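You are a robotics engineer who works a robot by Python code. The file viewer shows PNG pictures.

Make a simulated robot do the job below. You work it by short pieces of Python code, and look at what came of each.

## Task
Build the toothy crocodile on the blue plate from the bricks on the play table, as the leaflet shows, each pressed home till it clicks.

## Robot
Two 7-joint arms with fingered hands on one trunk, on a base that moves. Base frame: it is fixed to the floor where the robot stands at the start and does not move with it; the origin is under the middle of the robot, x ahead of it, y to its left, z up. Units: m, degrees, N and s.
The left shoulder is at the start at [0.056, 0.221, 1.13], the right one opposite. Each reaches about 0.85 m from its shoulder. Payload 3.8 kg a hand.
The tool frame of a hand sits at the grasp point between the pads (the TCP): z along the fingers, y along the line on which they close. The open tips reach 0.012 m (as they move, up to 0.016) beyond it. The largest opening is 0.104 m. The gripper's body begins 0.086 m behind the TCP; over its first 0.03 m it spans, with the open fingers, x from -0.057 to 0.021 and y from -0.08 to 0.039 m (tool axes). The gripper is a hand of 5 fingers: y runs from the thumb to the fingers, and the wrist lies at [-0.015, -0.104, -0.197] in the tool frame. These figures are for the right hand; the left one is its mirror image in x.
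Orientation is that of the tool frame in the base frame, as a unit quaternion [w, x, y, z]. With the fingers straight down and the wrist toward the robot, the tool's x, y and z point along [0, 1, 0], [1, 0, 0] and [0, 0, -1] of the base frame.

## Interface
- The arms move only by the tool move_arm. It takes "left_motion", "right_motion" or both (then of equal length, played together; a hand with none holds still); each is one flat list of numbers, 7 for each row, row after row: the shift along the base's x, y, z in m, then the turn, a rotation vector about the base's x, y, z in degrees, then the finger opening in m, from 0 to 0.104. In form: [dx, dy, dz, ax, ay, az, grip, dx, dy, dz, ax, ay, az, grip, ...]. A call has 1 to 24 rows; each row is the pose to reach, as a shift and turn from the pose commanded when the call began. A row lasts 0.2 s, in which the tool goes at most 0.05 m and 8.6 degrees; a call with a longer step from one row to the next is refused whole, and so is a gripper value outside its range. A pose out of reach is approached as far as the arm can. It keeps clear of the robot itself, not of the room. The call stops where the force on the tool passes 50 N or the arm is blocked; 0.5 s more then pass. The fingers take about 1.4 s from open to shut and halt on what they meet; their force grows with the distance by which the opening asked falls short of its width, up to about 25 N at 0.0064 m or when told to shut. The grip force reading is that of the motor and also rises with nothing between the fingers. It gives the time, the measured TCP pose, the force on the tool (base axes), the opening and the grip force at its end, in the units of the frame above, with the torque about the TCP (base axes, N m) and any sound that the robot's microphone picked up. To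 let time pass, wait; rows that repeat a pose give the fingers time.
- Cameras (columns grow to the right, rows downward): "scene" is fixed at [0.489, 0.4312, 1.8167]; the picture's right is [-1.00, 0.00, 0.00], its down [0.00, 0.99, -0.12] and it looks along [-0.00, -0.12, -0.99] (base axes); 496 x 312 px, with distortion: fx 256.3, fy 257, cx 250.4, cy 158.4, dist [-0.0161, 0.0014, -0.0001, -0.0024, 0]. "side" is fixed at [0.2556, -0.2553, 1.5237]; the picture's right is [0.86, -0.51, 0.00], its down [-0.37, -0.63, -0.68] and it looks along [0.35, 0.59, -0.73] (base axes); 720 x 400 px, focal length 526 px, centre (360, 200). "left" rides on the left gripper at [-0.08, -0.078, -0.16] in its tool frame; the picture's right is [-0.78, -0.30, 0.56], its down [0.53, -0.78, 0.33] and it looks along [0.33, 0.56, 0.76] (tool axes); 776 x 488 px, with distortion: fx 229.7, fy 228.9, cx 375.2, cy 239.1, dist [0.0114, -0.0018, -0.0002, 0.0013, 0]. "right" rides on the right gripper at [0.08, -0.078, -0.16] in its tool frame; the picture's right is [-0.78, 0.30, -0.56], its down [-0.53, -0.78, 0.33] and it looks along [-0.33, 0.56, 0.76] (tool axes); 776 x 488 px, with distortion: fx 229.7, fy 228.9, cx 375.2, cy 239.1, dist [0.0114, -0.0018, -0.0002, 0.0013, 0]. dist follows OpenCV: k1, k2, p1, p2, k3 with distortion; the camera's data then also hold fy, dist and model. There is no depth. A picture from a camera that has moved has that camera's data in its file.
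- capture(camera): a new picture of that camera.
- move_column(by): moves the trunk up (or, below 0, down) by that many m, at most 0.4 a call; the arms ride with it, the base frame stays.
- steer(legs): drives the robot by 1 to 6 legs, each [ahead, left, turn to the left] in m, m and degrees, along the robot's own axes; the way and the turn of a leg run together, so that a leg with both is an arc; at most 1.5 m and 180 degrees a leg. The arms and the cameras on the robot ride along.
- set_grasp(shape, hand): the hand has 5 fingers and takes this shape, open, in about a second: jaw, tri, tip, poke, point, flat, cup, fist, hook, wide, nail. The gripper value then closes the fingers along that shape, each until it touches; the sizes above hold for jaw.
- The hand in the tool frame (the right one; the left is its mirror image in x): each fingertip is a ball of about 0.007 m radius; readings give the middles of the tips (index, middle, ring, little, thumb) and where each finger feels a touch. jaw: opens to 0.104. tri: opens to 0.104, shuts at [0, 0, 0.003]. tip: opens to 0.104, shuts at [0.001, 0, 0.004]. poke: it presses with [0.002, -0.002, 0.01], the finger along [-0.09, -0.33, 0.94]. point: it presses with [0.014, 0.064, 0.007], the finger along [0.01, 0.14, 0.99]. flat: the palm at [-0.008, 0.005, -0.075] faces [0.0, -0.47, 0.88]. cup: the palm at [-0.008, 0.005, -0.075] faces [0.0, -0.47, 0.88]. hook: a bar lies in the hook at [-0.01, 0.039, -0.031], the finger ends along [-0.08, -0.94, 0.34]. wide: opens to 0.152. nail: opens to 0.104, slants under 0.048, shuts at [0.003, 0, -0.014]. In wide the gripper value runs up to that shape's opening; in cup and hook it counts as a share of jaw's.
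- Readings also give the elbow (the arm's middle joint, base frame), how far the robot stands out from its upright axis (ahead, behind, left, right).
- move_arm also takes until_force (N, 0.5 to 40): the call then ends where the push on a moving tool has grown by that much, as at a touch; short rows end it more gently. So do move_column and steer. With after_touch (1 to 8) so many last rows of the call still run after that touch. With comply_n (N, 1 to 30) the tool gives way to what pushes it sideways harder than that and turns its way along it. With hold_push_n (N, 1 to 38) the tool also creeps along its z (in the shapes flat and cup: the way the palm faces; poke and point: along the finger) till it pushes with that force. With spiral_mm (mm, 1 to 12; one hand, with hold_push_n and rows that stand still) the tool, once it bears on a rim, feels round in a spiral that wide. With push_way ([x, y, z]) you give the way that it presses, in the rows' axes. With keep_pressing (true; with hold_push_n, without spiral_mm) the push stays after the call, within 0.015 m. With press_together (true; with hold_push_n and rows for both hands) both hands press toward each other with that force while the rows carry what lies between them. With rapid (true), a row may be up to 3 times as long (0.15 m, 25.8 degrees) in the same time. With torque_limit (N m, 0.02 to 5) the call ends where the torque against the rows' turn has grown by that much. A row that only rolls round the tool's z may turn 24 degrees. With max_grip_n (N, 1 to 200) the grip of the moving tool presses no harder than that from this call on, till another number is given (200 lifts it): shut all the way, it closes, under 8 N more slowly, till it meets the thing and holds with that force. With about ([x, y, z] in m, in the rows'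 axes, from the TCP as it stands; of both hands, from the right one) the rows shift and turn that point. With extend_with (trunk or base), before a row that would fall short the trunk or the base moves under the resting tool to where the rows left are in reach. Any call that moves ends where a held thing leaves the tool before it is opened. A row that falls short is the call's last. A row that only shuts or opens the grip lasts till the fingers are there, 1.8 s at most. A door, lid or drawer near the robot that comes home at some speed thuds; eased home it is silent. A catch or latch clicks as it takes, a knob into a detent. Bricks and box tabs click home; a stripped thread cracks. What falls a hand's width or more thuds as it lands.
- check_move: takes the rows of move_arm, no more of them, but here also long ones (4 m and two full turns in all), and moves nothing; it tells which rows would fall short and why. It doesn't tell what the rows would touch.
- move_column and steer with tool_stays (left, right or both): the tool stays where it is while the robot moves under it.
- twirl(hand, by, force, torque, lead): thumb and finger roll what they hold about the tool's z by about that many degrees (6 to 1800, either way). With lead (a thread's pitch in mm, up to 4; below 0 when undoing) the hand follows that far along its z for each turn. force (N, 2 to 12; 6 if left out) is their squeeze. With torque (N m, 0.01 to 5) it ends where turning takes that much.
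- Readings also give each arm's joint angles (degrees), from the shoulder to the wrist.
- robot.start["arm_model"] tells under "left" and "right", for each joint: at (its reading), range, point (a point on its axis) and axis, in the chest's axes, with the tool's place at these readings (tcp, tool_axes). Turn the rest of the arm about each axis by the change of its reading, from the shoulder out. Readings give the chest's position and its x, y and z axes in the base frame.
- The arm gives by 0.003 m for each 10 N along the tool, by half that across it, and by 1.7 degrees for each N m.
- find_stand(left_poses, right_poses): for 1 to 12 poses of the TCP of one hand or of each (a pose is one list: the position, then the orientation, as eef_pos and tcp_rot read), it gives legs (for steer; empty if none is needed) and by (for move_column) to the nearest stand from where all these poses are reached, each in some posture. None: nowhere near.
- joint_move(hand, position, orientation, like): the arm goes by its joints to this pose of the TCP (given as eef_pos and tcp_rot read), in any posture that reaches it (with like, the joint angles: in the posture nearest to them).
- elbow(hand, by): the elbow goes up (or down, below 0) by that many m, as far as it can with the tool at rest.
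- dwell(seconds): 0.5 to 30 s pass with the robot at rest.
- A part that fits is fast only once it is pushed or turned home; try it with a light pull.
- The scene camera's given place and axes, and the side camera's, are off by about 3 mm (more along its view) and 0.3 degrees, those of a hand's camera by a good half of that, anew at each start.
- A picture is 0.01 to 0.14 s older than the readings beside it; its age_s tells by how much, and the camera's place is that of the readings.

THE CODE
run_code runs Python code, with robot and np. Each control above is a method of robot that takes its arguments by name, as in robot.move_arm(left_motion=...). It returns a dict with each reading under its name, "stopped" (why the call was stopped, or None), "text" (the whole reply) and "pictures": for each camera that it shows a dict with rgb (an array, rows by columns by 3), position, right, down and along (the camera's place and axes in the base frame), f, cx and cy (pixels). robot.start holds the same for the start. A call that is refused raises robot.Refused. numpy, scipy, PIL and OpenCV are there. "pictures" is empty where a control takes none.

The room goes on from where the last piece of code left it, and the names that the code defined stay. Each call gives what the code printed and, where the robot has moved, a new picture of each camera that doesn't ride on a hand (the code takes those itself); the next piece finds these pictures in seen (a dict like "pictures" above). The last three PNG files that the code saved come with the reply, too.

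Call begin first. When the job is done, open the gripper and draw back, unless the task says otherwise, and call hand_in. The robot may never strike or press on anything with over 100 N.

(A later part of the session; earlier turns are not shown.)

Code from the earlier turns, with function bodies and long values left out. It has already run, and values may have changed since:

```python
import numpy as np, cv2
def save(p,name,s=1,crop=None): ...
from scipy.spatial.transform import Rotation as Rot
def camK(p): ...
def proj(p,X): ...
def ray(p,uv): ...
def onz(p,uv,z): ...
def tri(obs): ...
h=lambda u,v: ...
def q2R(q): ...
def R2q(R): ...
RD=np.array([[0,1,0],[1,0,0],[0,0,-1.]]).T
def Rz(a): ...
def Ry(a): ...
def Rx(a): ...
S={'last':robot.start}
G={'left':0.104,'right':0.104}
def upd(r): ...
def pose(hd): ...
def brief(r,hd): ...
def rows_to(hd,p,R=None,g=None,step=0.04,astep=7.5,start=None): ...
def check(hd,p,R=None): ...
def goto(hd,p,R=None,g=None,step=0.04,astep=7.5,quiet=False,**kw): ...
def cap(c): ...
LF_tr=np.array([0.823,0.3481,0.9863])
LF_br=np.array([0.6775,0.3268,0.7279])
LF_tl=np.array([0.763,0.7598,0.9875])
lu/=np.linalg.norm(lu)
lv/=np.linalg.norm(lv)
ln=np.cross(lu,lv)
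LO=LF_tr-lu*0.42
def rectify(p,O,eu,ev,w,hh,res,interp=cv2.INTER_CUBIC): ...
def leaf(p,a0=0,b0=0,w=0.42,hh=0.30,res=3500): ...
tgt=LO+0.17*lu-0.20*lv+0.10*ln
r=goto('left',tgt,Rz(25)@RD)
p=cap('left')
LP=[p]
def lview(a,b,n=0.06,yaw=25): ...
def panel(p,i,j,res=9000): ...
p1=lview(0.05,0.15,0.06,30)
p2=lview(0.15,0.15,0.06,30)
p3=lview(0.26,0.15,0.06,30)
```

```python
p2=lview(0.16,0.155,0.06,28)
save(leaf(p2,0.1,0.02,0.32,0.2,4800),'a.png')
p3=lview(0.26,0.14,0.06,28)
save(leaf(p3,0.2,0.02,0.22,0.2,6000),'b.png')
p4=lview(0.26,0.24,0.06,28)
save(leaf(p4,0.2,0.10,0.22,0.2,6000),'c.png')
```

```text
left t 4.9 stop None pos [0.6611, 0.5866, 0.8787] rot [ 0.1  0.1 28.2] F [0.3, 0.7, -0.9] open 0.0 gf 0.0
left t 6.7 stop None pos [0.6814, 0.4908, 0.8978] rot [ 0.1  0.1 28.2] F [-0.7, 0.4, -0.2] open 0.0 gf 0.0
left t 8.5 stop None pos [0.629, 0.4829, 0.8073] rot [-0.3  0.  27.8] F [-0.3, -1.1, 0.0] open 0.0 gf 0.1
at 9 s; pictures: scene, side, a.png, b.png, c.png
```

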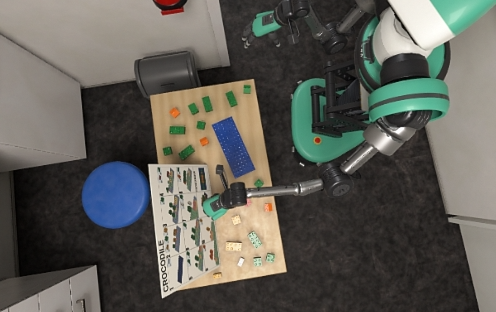

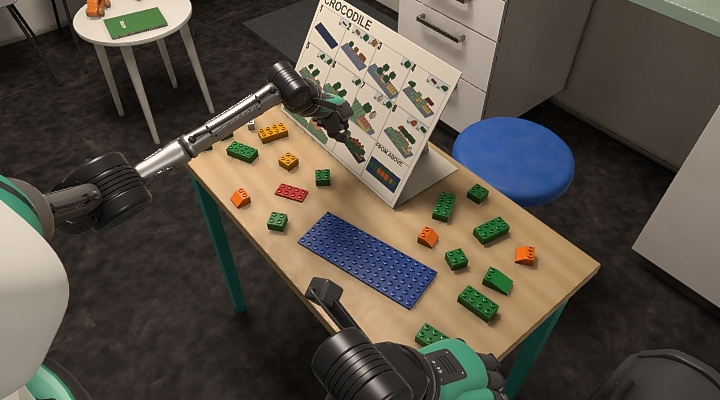

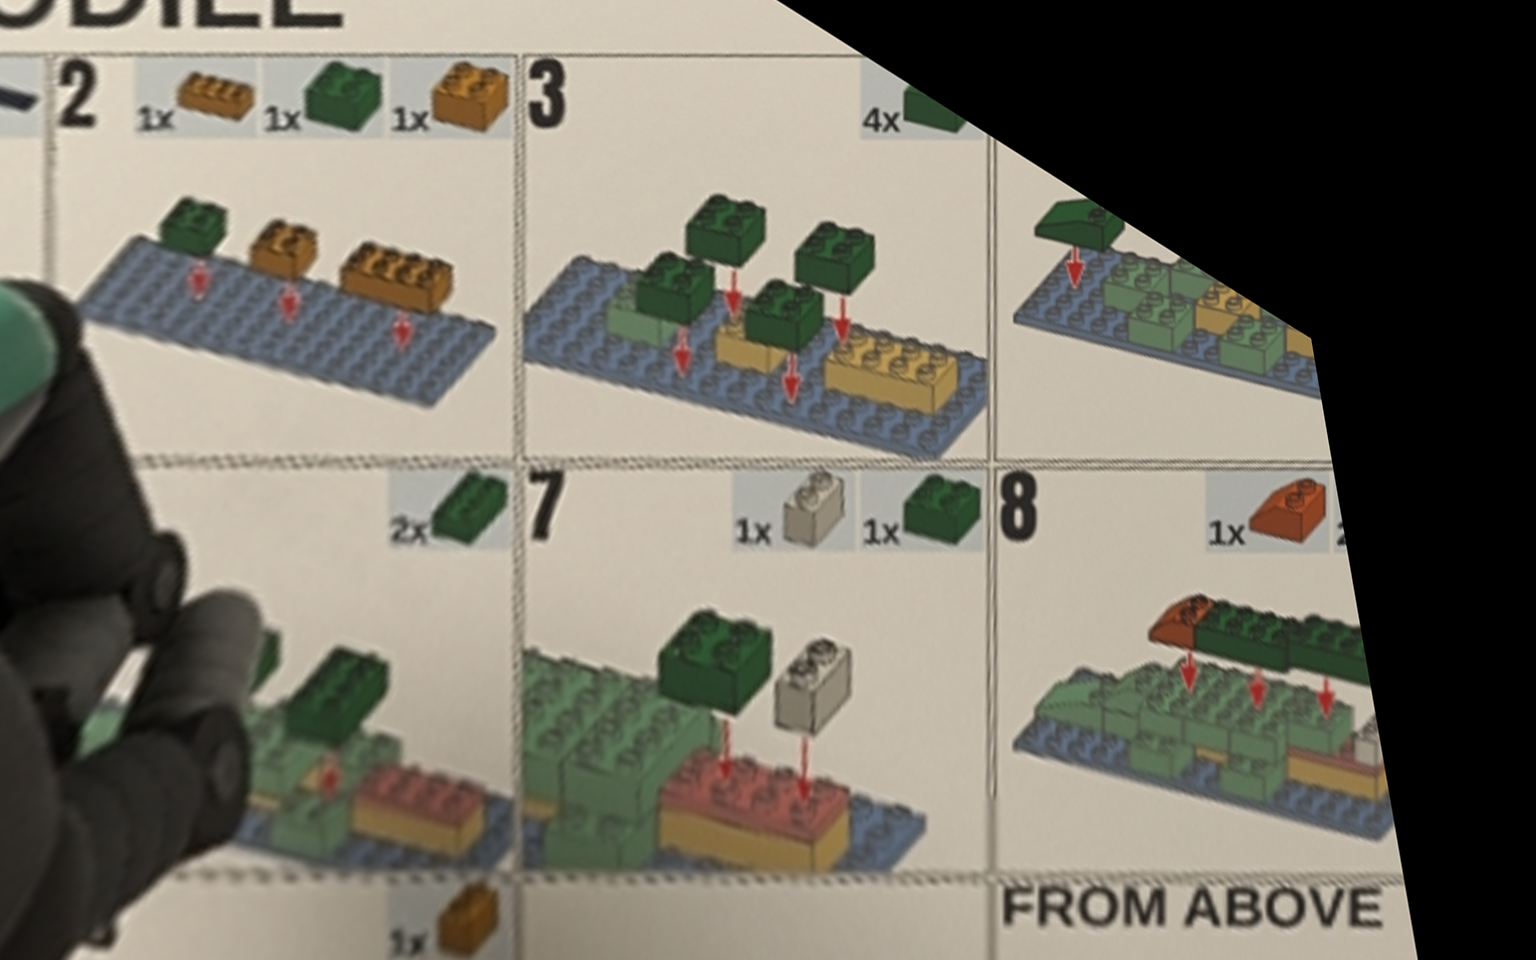

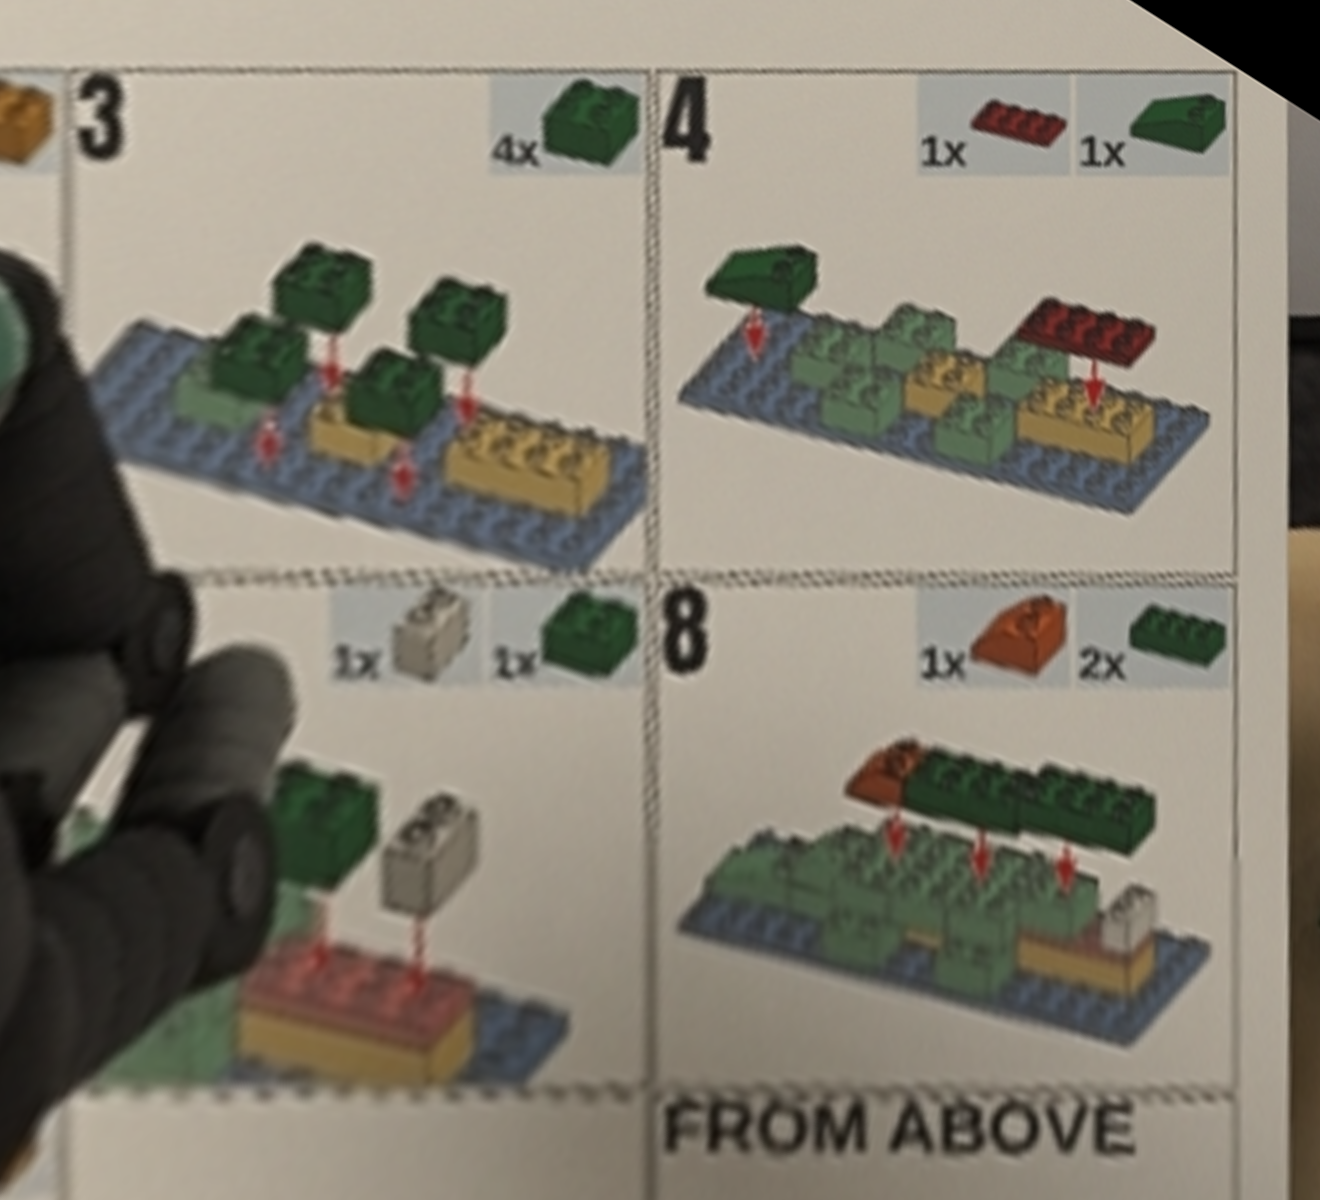

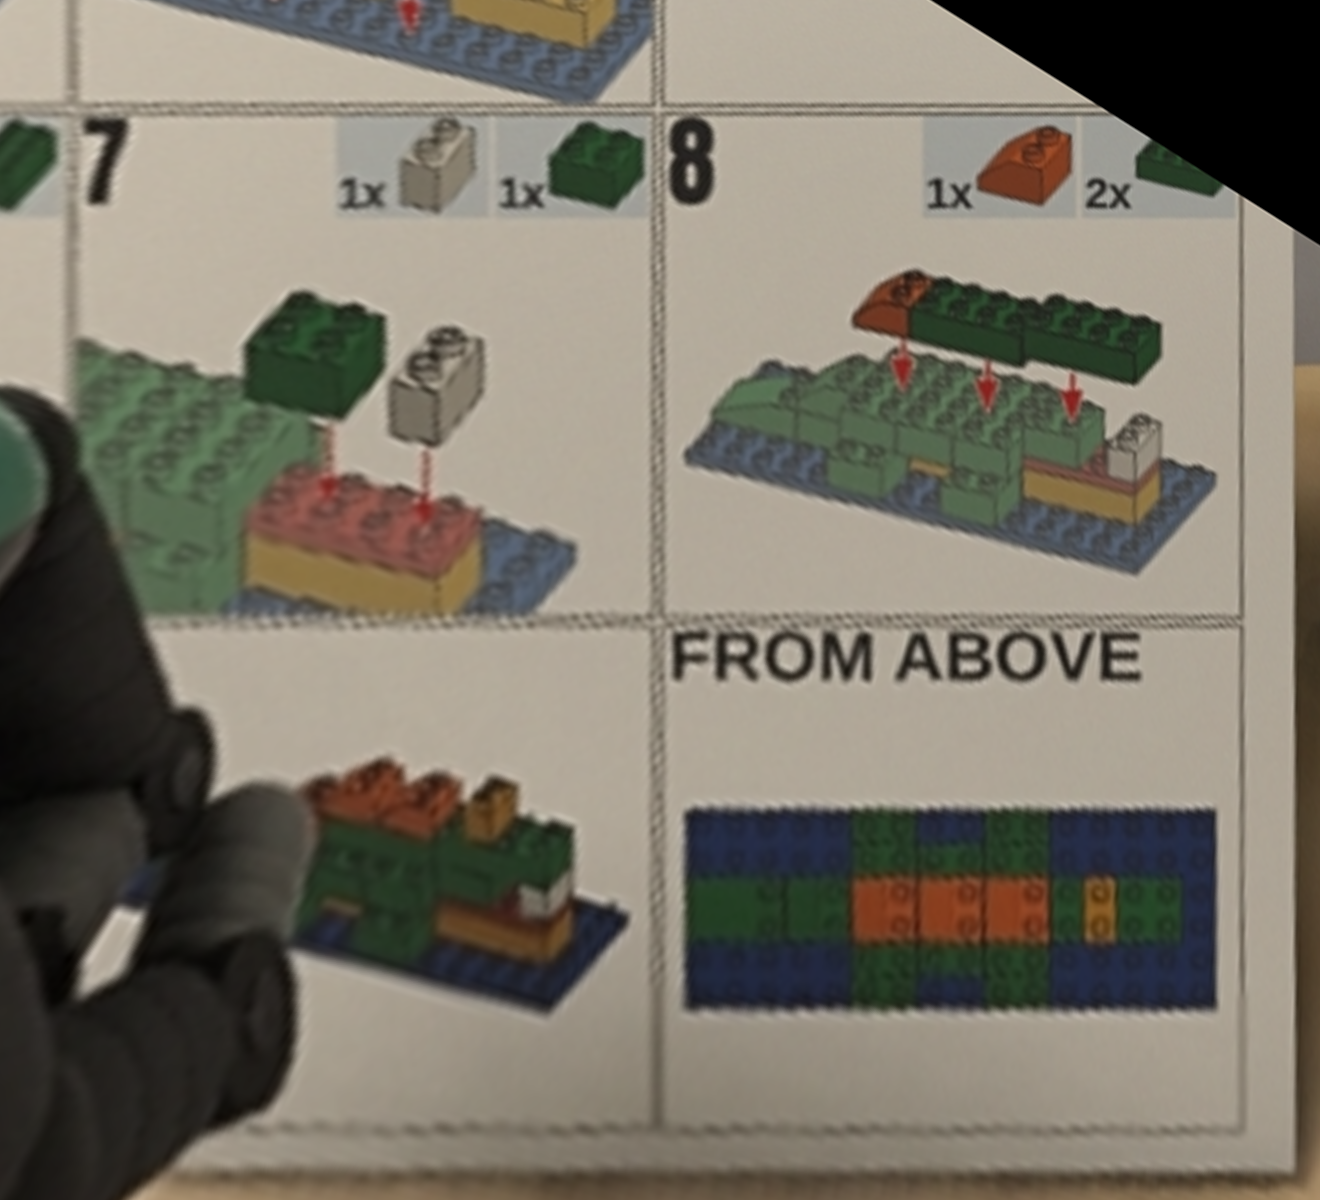

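```python
goto('left',[0.55,0.46,0.90],Rz(20)@RD)
goto('left',[0.42,0.30,0.98],Rz(0)@RD)
r=upd(robot.steer(legs=[[0.0,0.27,0]])); print(r['text'])
```

```text
left t 10.3 stop None pos [0.5483, 0.4583, 0.8996] rot [ 0.5 -0.3 20.2] F [-0.7, 0.0, 0.0] open 0.0 gf 0.0
left t 11.9 stop None pos [0.4214, 0.2955, 0.9801] rot [ 0.1  0.1 -0.1] F [-0.1, 0.4, 0.1] open 0.0 gf 0.0
clock: 14.1
left_eef_pos: [0.4223, 0.5566, 0.9797]
left_tcp_rot: [-0.001, 0.707, 0.707, -0.002]
left_contact_force: [0.1, -0.2, -0.2]
left_moment: [0.04, -0.02, 0.0]
left_opening: 0.0
left_grasp_force: 0.1
left_shape: fist
left_fingertips: [[-0.0054, -0.0058, -0.0582], [0.0087, -0.0074, -0.0572], [0.0256, -0.0104, -0.062], [0.0366, -0.0101, -0.0667], [-0.0191, 0.0173, -0.0202]]
left_joint angles: [18.5, 53.3, 12.2, 137.6, 54.0, -100.8, 31.1]
left_elbow: [0.1102, 0.7206, 0.9688]
right_eef_pos: [0.4479, 0.1685, 0.9371]
right_tcp_rot: [0.0, 0.707, 0.707, -0.001]
right_contact_force: [0.1, 0.0, -0.2]
right_moment: [0.0, 0.01, 0.02]
right_opening: 0.1036
right_grasp_force: 0.1
right_shape: jaw
right_fingertips: [[0.0068, 0.0578, 0.0029], [-0.011, 0.0595, 0.0035], [-0.0275, 0.0585, 0.0002], [-0.0426, 0.0569, -0.0191], [-0.0004, -0.0584, 0.0025]]
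right_joint angles: [25.6, -10.4, -19.5, 131.7, -17.7, -114.0, 7.8]
right_elbow: [0.1629, 0.1035, 0.8636]
trunk travel left (down, up): [-0.21, 0.247]
robot x, y, heading: [-0.0002, 0.2657, 0.0]
stands out: [0.524, 0.316, 0.538, 0.333]
chest position: [0.0151, 0.2601, 1.1361]
chest axes: [[0.9872, 0.0001, -0.1597], [0.0001, 1.0, 0.0013], [0.1597, -0.0013, 0.9872]]
at 14 s; pictures: scene, side
```

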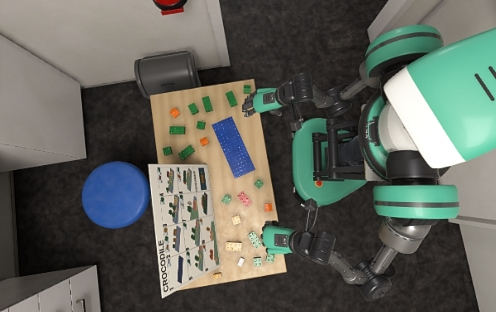

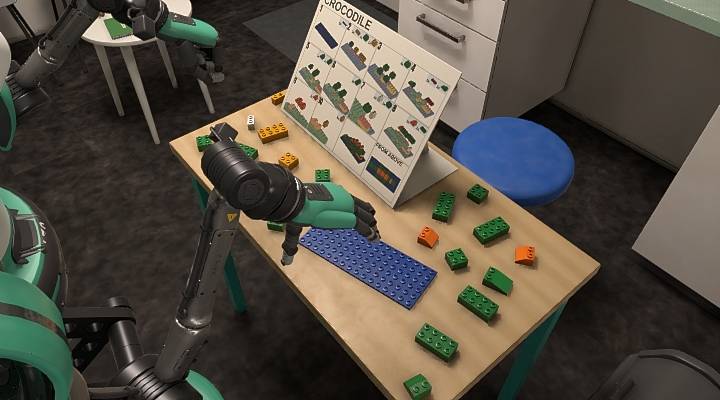

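```python
p5=lview(0.06,0.17,0.06,28)
save(leaf(p5,0.1,0.02,0.22,0.2,6000),'a.png')
p6=lview(-0.03,0.225,0.06,28)
if p6: save(leaf(p6,0.0,0.10,0.22,0.2,6000),'b.png')
```

```text
left t 16.6 stop None pos [0.6374, 0.6865, 0.8696] rot [ 0.1  0.1 27.8] F [0.1, -0.3, -0.6] open 0.0 gf 0.1
left t 18.5 stop None pos [0.5957, 0.7702, 0.8173] rot [ 0.   0.  28.2] F [-0.2, -0.1, -0.8] open 0.0 gf 0.0
at 19 s; pictures: scene, side, a.png, b.png
```

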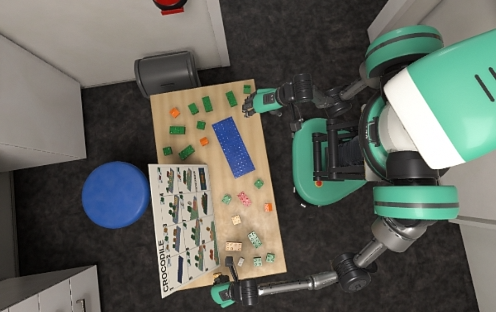

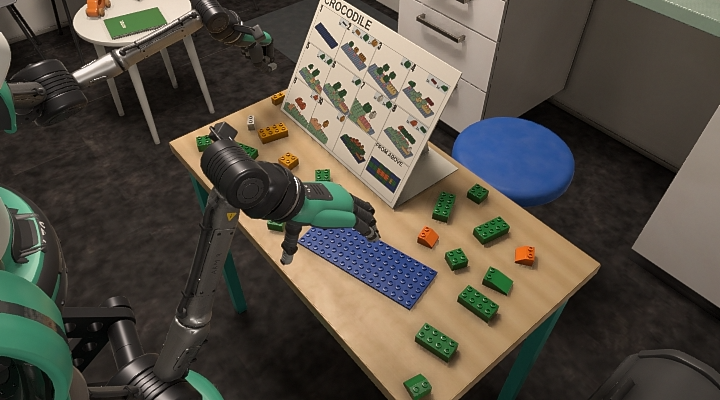

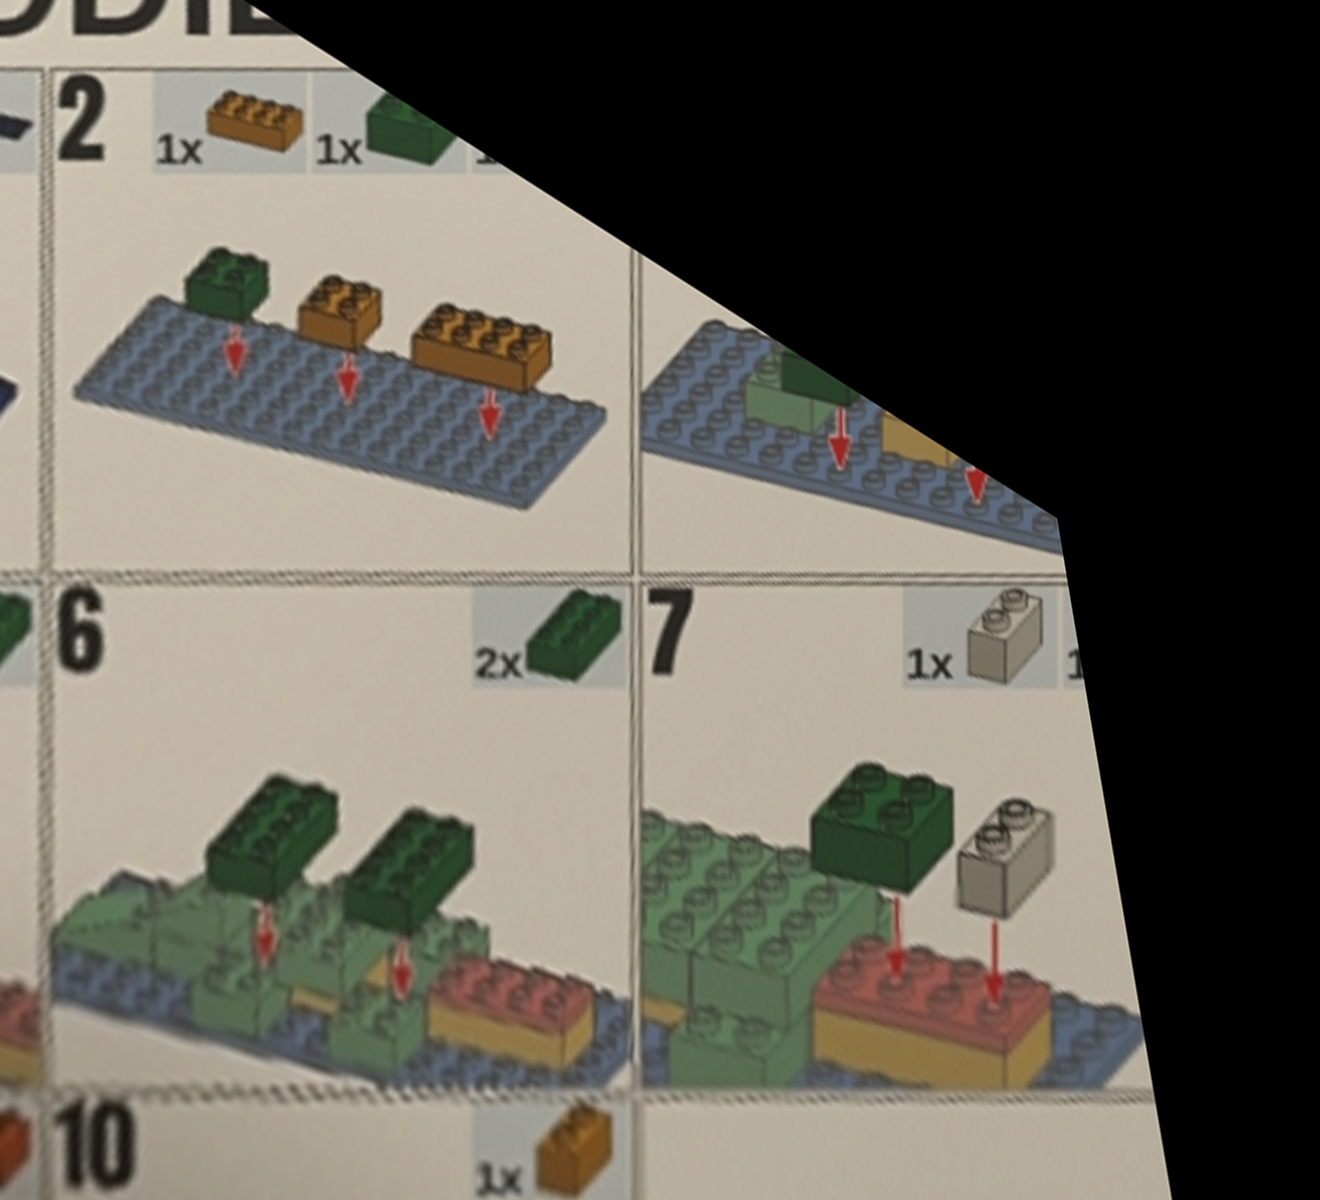

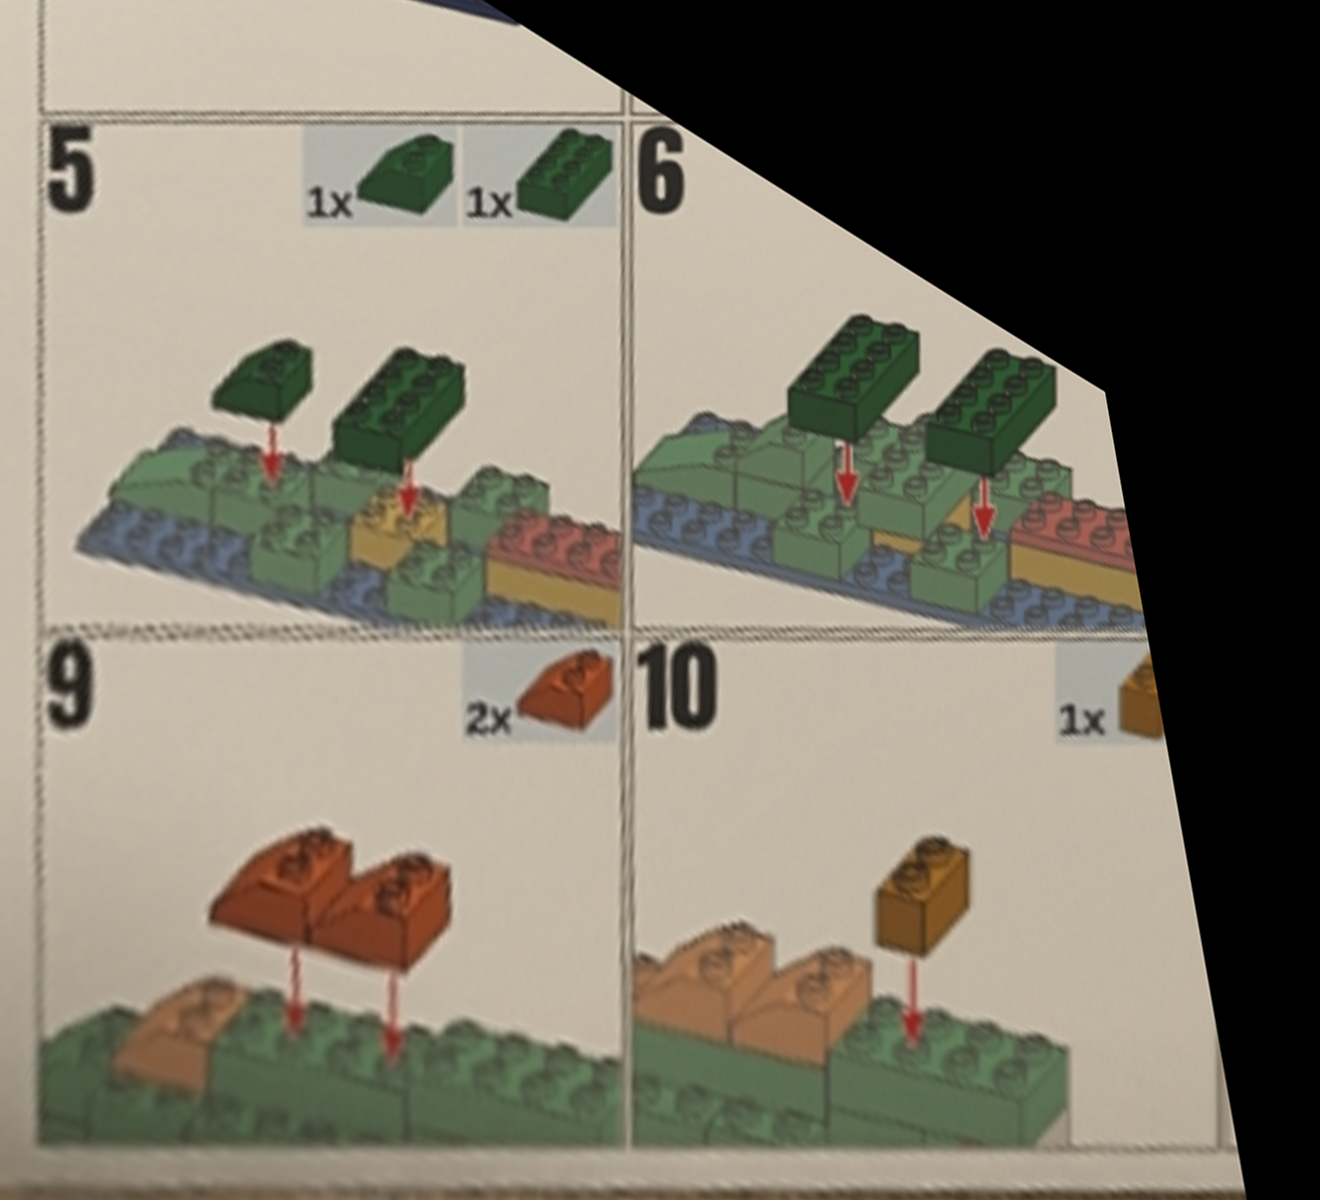

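```python
goto('left',[0.50,0.70,0.90],Rz(20)@RD)
goto('left',[0.48,0.50,0.90],Rz(0)@RD)
r=upd(robot.set_grasp(shape='tri',hand='left')); G['left']=0.104
r=upd(robot.set_grasp(shape='tri',hand='right')); G['right']=0.104
goto('right',[0.55,0.13,0.84],Rz(20)@RD,g=0.05)
goto('left',[0.53,0.42,0.88],Rz(0)@RD,g=0.05)
r=upd(robot.dwell(seconds=0.5));print(r['text'])
pl=cap('left');pr=cap('right')
save(pl,'a.png',2);save(pr,'b.png',2)
```

```text
left t 20.2 stop None pos [0.5015, 0.701, 0.9013] rot [ 0.2 -0.2 20. ] F [-0.4, 0.2, -0.2] open 0.0 gf 0.0
left t 21.9 stop None pos [0.4796, 0.4982, 0.9005] rot [-0.2  0.  -0.5] F [-0.1, -0.6, 0.1] open 0.0 gf 0.0
right t 25.7 stop None pos [0.5508, 0.1312, 0.8372] rot [ 0.1 -0.1 20. ] F [-0.2, -0.6, -0.3] open 0.051 gf 0.1
left t 27.3 stop None pos [0.5284, 0.4224, 0.8792] rot [0.2 0.3 0.2] F [-0.4, -0.4, 0.7] open 0.0507 gf 0.0
clock: 27.8
left_eef_pos: [0.5288, 0.4223, 0.8797]
left_tcp_rot: [-0.001, 0.706, 0.709, -0.001]
left_contact_force: [0.1, 0.2, -0.3]
left_mean force: [0.57, 0.24, -0.05]
left_moment: [-0.02, 0.02, 0.02]
left_opening: 0.0504
left_grasp_force: 0.0
left_shape: tri
left_fingertips: [[-0.0076, 0.0334, 0.0037], [0.0086, 0.0324, 0.0039], [0.025, -0.0076, -0.0552], [0.0363, -0.0073, -0.062], [-0.0003, -0.0324, 0.0031]]
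left_joint angles: [41.3, 35.0, -31.7, 117.1, 26.2, -92.6, 40.3]
left_elbow: [0.2083, 0.6397, 0.9349]
right_eef_pos: [0.5511, 0.1307, 0.8384]
right_tcp_rot: [0.0, 0.573, 0.819, 0.001]
right_contact_force: [0.0, -0.2, -0.3]
right_mean force: [-0.49, -0.02, 0.12]
right_moment: [0.0, -0.01, 0.01]
right_opening: 0.05
right_grasp_force: 0.1
right_shape: tri
right_fingertips: [[0.0084, 0.031, 0.004], [-0.0071, 0.032, 0.0034], [-0.0256, -0.0066, -0.0559], [-0.0361, -0.0075, -0.0616], [0.0004, -0.0332, 0.0027]]
right_joint angles: [30.5, 11.8, -14.3, 107.8, 18.9, -87.6, 0.7]
right_elbow: [0.1866, -0.011, 0.8703]
trunk travel left (down, up): [-0.21, 0.247]
robot x, y, heading: [-0.0002, 0.2656, 0.0]
stands out: [0.619, 0.316, 0.452, 0.335]
chest position: [0.0159, 0.2626, 1.1351]
chest axes: [[0.9871, -0.0001, -0.1604], [0.0001, 1.0, -0.0001], [0.1604, 0.0001, 0.9871]]
at 28 s; pictures: scene, side, a.png, b.png
```

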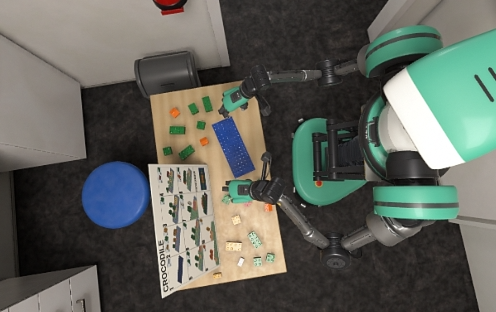

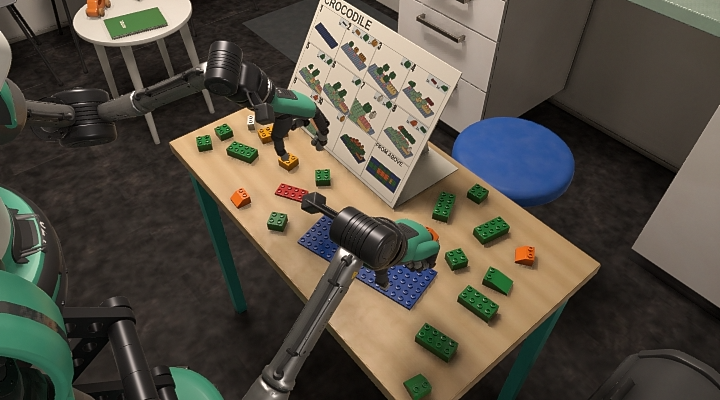

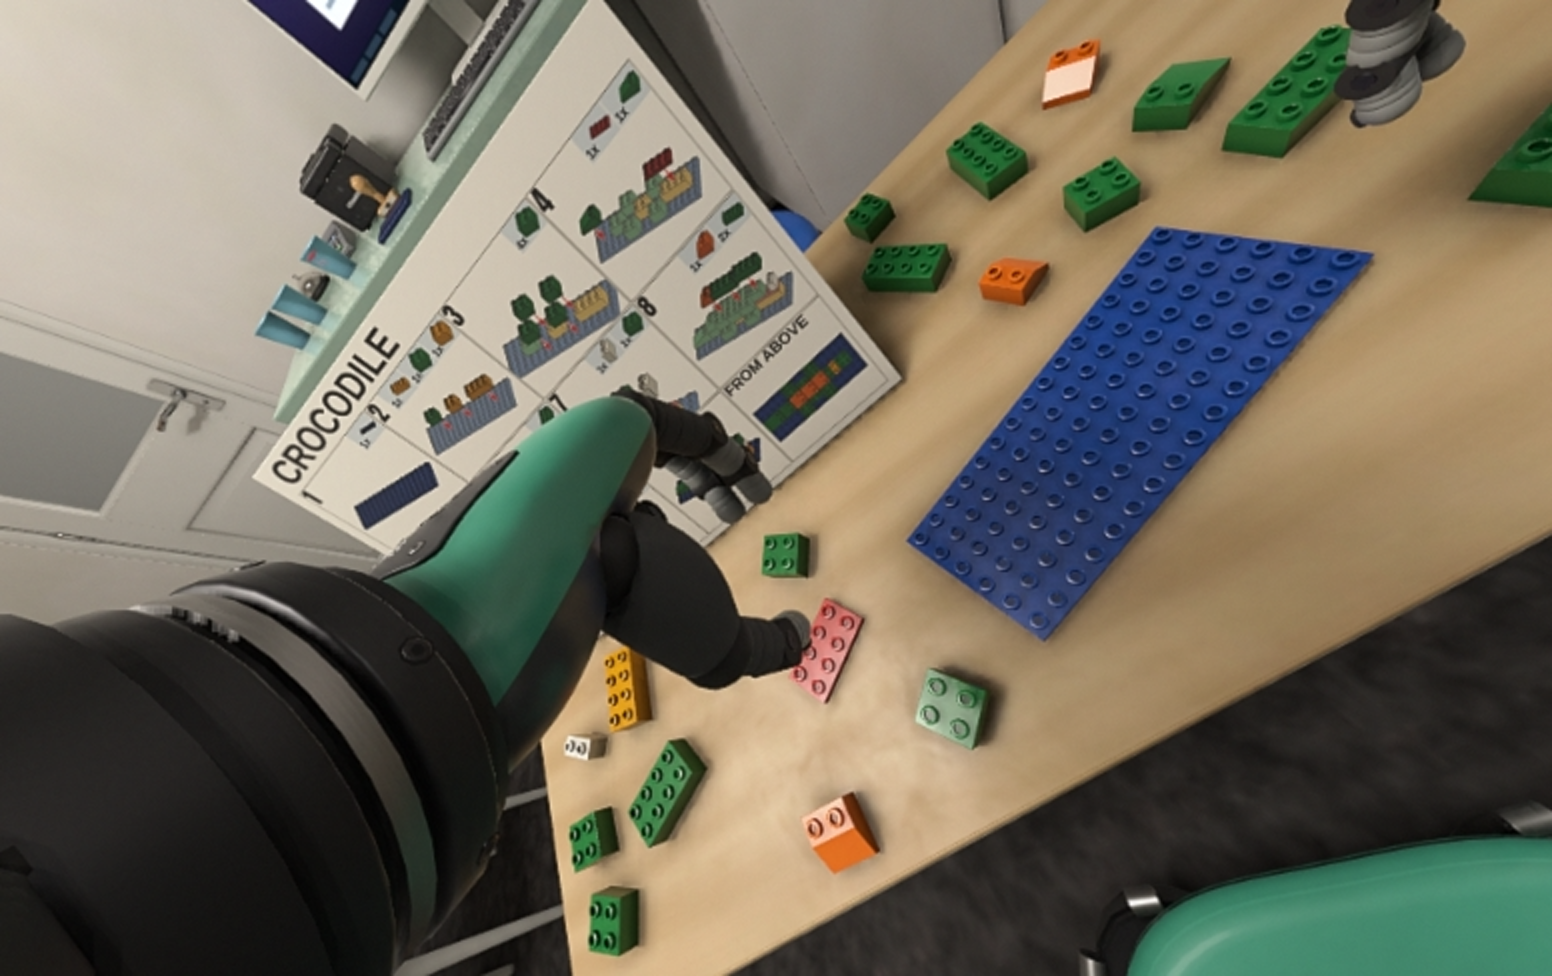

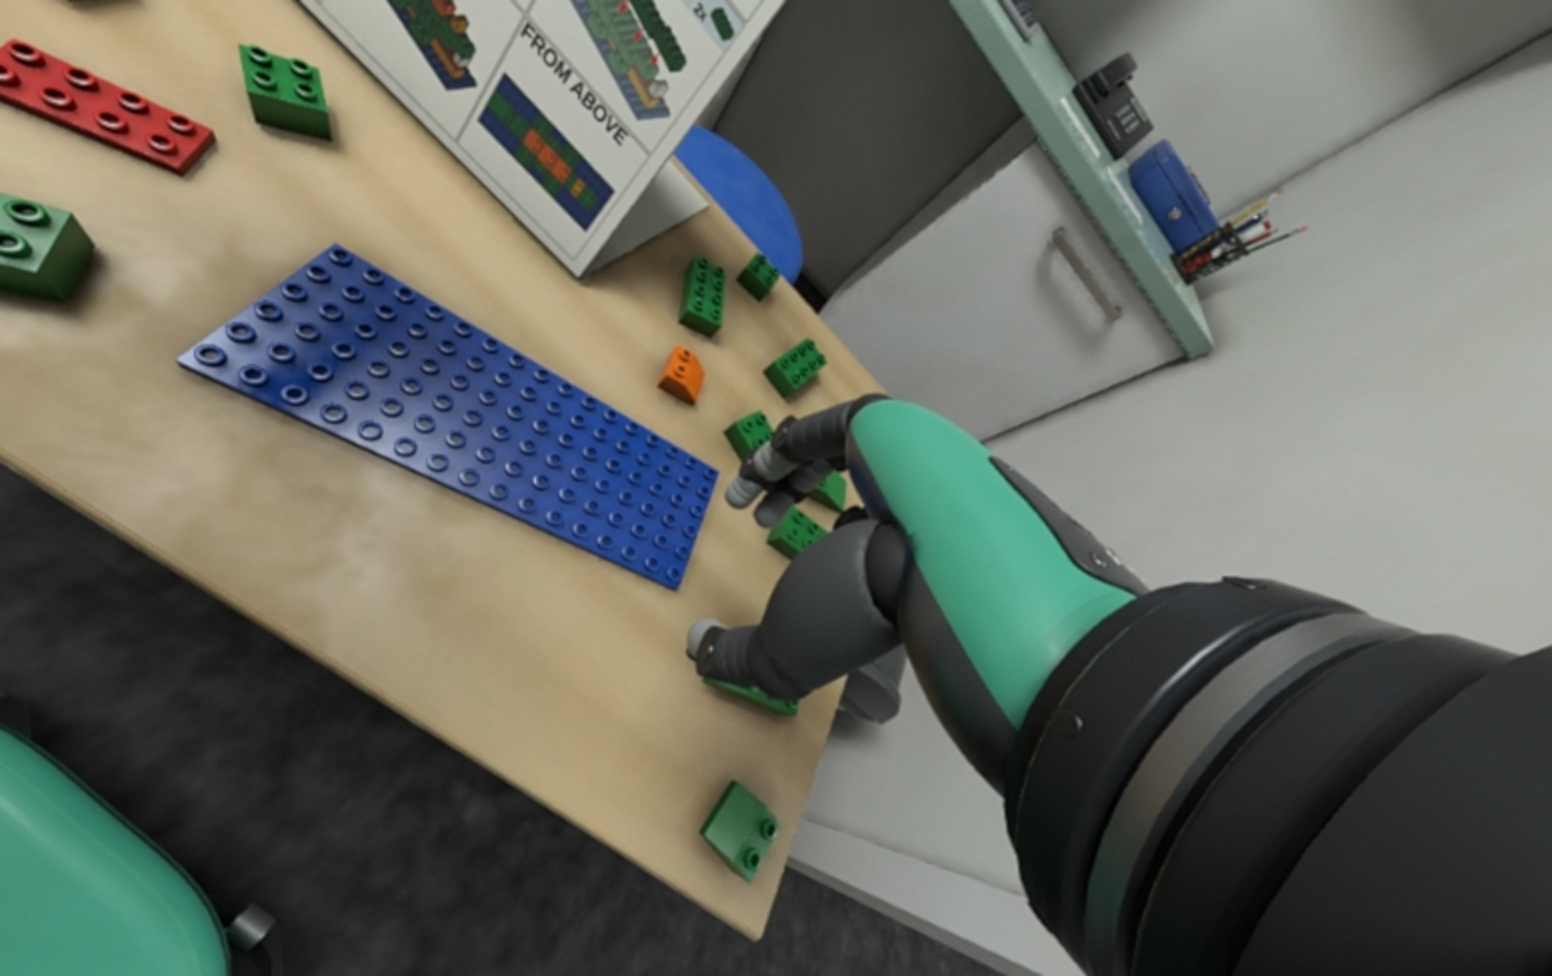

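```python
def shot(c):
    r=robot.capture(camera=c); p=r['pictures'][c]; p['cam']=c
    if c in('left','right'):
        rr=r if (c+'_eef_pos') in r else S['last']
        p['tcp']=np.array(rr[c+'_eef_pos'],float); p['Rt']=q2R(rr[c+'_tcp_rot']); p['tips']=np.array(rr[c+'_fingertips'])
    return p
r=robot.capture(camera='left'); print(r.keys())
CAL=[shot('left'),shot('right')]
def settle(t=0.5): return upd(robot.dwell(seconds=t))
for pos,R in [([0.56,0.16,0.80],Rz(50)@RD),([0.62,0.17,0.82],Rz(0)@RD),([0.55,0.13,0.88],Rz(-25)@RD),([0.58,0.17,0.80],Rz(25)@Ry(-20)@RD),([0.56,0.14,0.82],Rz(25)@Rx(20)@RD)]:
    c=check('right',pos,R)
    if 'every row' not in c: print(c); continue
    goto('right',pos,R); settle(); CAL.append(shot('right'))
goto('right',[0.50,0.0,0.90],Rz(10)@RD)
save(np.vstack([np.hstack([CAL[i]['rgb'],CAL[i+1]['rgb']]) for i in (1,3,5) if i+1<len(CAL)]),'a.png')
```

```text
dict_keys(['stopped', 'text', 'taken', 'pictures'])
right t 29.1 stop None pos [0.5587, 0.1599, 0.801] rot [ 0.3  0.1 50. ] F [0.1, 0.3, 0.6] open 0.05 gf 0.0
right t 31.3 stop None pos [0.6217, 0.171, 0.8185] rot [-0.2  0.1  0.1] F [1.0, 0.1, 0.8] open 0.05 gf 0.0
right t 33.0 stop None pos [0.548, 0.1307, 0.8792] rot [  0.2  -0.1 -25.1] F [0.6, 0.4, -0.2] open 0.05 gf 0.1
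right t 35.6 stop None pos [0.58, 0.1673, 0.8003] rot [  4.1 -19.5  25. ] F [0.9, 0.1, 0.4] open 0.05 gf 0.1
right t 37.2 stop None pos [0.5615, 0.1431, 0.821] rot [19.9  4.3 24.4] F [0.2, 0.4, -0.5] open 0.05 gf 0.1
right t 39.2 stop None pos [0.5011, 0.0003, 0.8995] rot [-0.2 -0.2 10. ] F [-0.5, 0.5, 0.4] open 0.05 gf 0.1
at 39 s; pictures: scene, side, a.png
```

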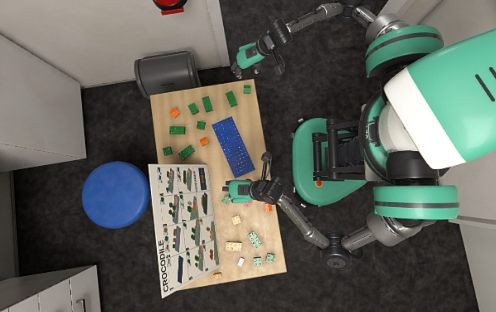

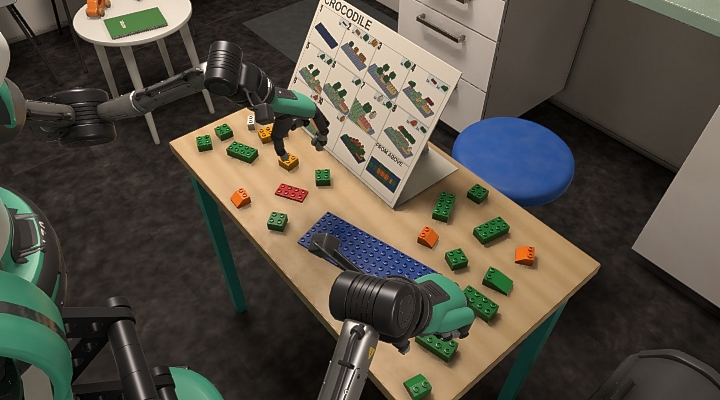

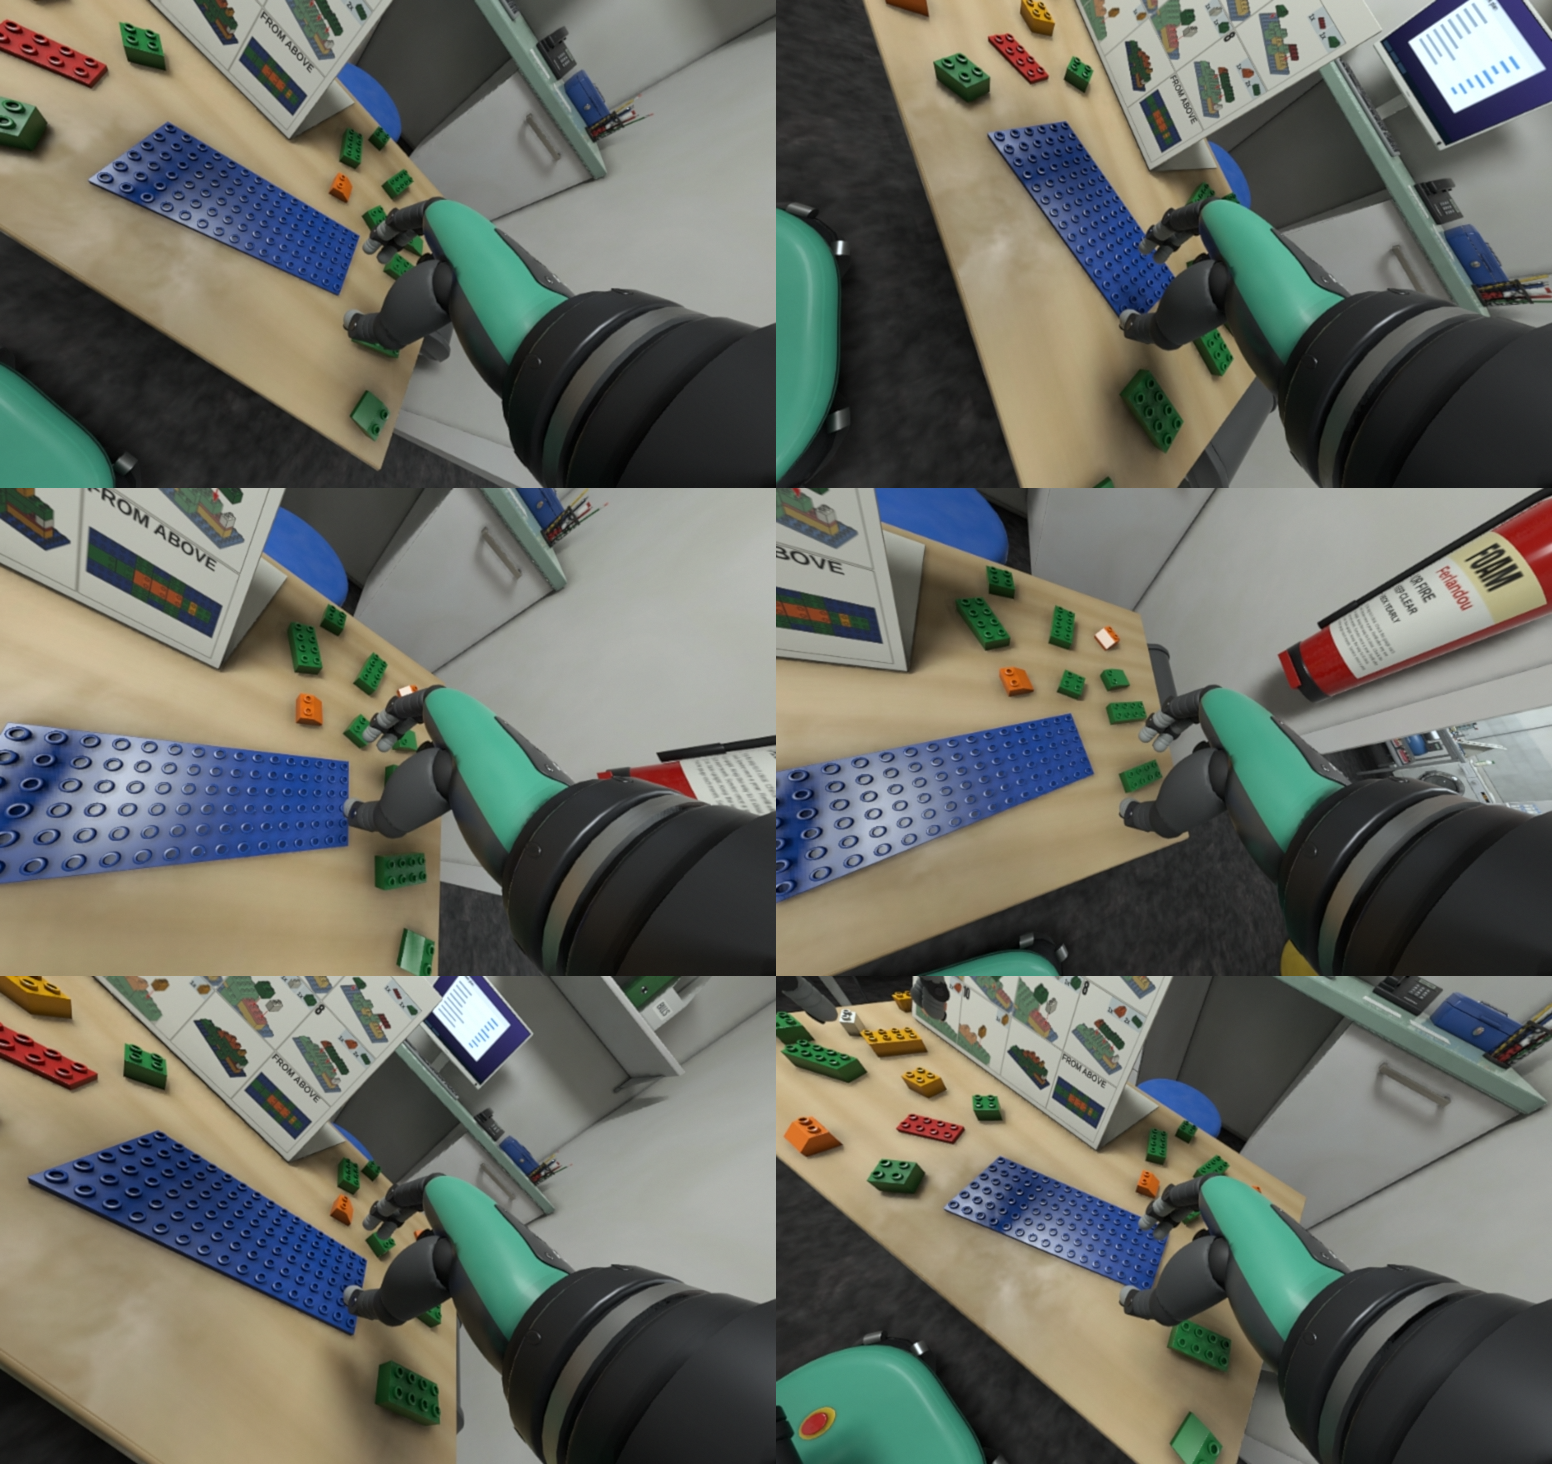

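```python
n0=len(CAL)
for pos,R in [([0.54,0.38,0.81],Rz(25)@RD),([0.54,0.33,0.81],Rz(55)@RD),([0.54,0.33,0.82],Rz(-10)@RD),([0.52,0.36,0.86],Rz(-35)@RD),([0.56,0.33,0.81],Rz(20)@Ry(-20)@RD),([0.54,0.36,0.82],Rz(20)@Rx(-20)@RD)]:
    c=check('left',pos,R)
    if 'every row' not in c: print(c); continue
    goto('left',pos,R); settle(); CAL.append(shot('left'))
goto('left',[0.50,0.50,0.88],Rz(10)@RD); settle()
L=CAL[n0:]+[shot('left')]
save(np.vstack([np.hstack([L[i]['rgb'],L[i+1]['rgb']]) for i in (0,2,4) if i+1<len(L)]),'a.png')
for p in CAL:
    K,d,R,c=camK(p)
    print(p['cam'],np.round(p['Rt'].T@(c-p['tcp']),4),np.round(R[2]@p['Rt'],4),np.round(R[0]@p['Rt'],4))
```

```text
left t 40.5 stop None pos [0.5423, 0.3781, 0.8104] rot [ 0.1  0.1 24.7] F [0.5, 0.5, 1.0] open 0.0504 gf 0.0
left t 42.4 stop None pos [0.5408, 0.3296, 0.8082] rot [ 0.1 -0.3 55.1] F [-0.2, -0.3, 0.7] open 0.0504 gf 0.1
left t 45.1 stop None pos [0.5406, 0.3298, 0.8199] rot [  0.2   0.  -10. ] F [-0.5, -0.5, -0.1] open 0.0504 gf 0.0
left t 46.9 stop None pos [0.5212, 0.36, 0.8595] rot [  0.3   0.2 -35.1] F [-1.0, 0.3, -0.4] open 0.0504 gf 0.1
left t 49.3 stop None pos [0.5589, 0.3285, 0.8104] rot [  2.9 -20.   19.7] F [0.6, 0.2, 0.5] open 0.0504 gf 0.0
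left t 51.0 stop None pos [0.542, 0.3629, 0.8201] rot [-19.7  -3.5  20.2] F [-0.3, -0.4, 0.4] open 0.0504 gf 0.1
left t 52.8 stop None pos [0.4968, 0.5005, 0.878] rot [-0.1  0.1  9.8] F [0.6, 0.4, -0.6] open 0.0504 gf 0.0
left [-0.0812 -0.0779 -0.1609] [0.3344 0.5545 0.762 ] [-0.776  -0.2968  0.5565]
right [ 0.0791 -0.0771 -0.1605] [-0.3342  0.5564  0.7607] [-0.7762  0.2953 -0.557 ]
right [ 0.0788 -0.0765 -0.159 ] [-0.3338  0.5534  0.7631] [-0.7759  0.2983 -0.5558]
right [ 0.0794 -0.0763 -0.1592] [-0.3328  0.5544  0.7628] [-0.7765  0.2979 -0.5552]
right [ 0.0791 -0.0744 -0.1597] [-0.3341  0.5558  0.7612] [-0.7762  0.2959 -0.5567]
right [ 0.0784 -0.0765 -0.1599] [-0.3334  0.5563  0.7612] [-0.7779  0.2938 -0.5554]
right [ 0.0792 -0.0772 -0.1592] [-0.3333  0.5558  0.7616] [-0.776   0.2971 -0.5564]
left [-0.0799 -0.0773 -0.159 ] [0.335  0.5562 0.7605] [-0.7753 -0.296   0.558 ]
left [-0.0781 -0.0771 -0.1593] [0.3355 0.5537 0.7621] [-0.7761 -0.2961  0.5568]
left [-0.0806 -0.0782 -0.16  ] [0.3327 0.5562 0.7615] [-0.7771 -0.2957  0.5555]
left [-0.0805 -0.0782 -0.159 ] [0.3346 0.5562 0.7607] [-0.7776 -0.293   0.5563]
left [-0.0801 -0.0773 -0.1599] [0.3344 0.5544 0.7621] [-0.7773 -0.295   0.5557]
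left [-0.0795 -0.0775 -0.1608] [0.3316 0.5565 0.7618] [-0.7772 -0.2966  0.555 ]
at 53 s; pictures: scene, side, a.png
```

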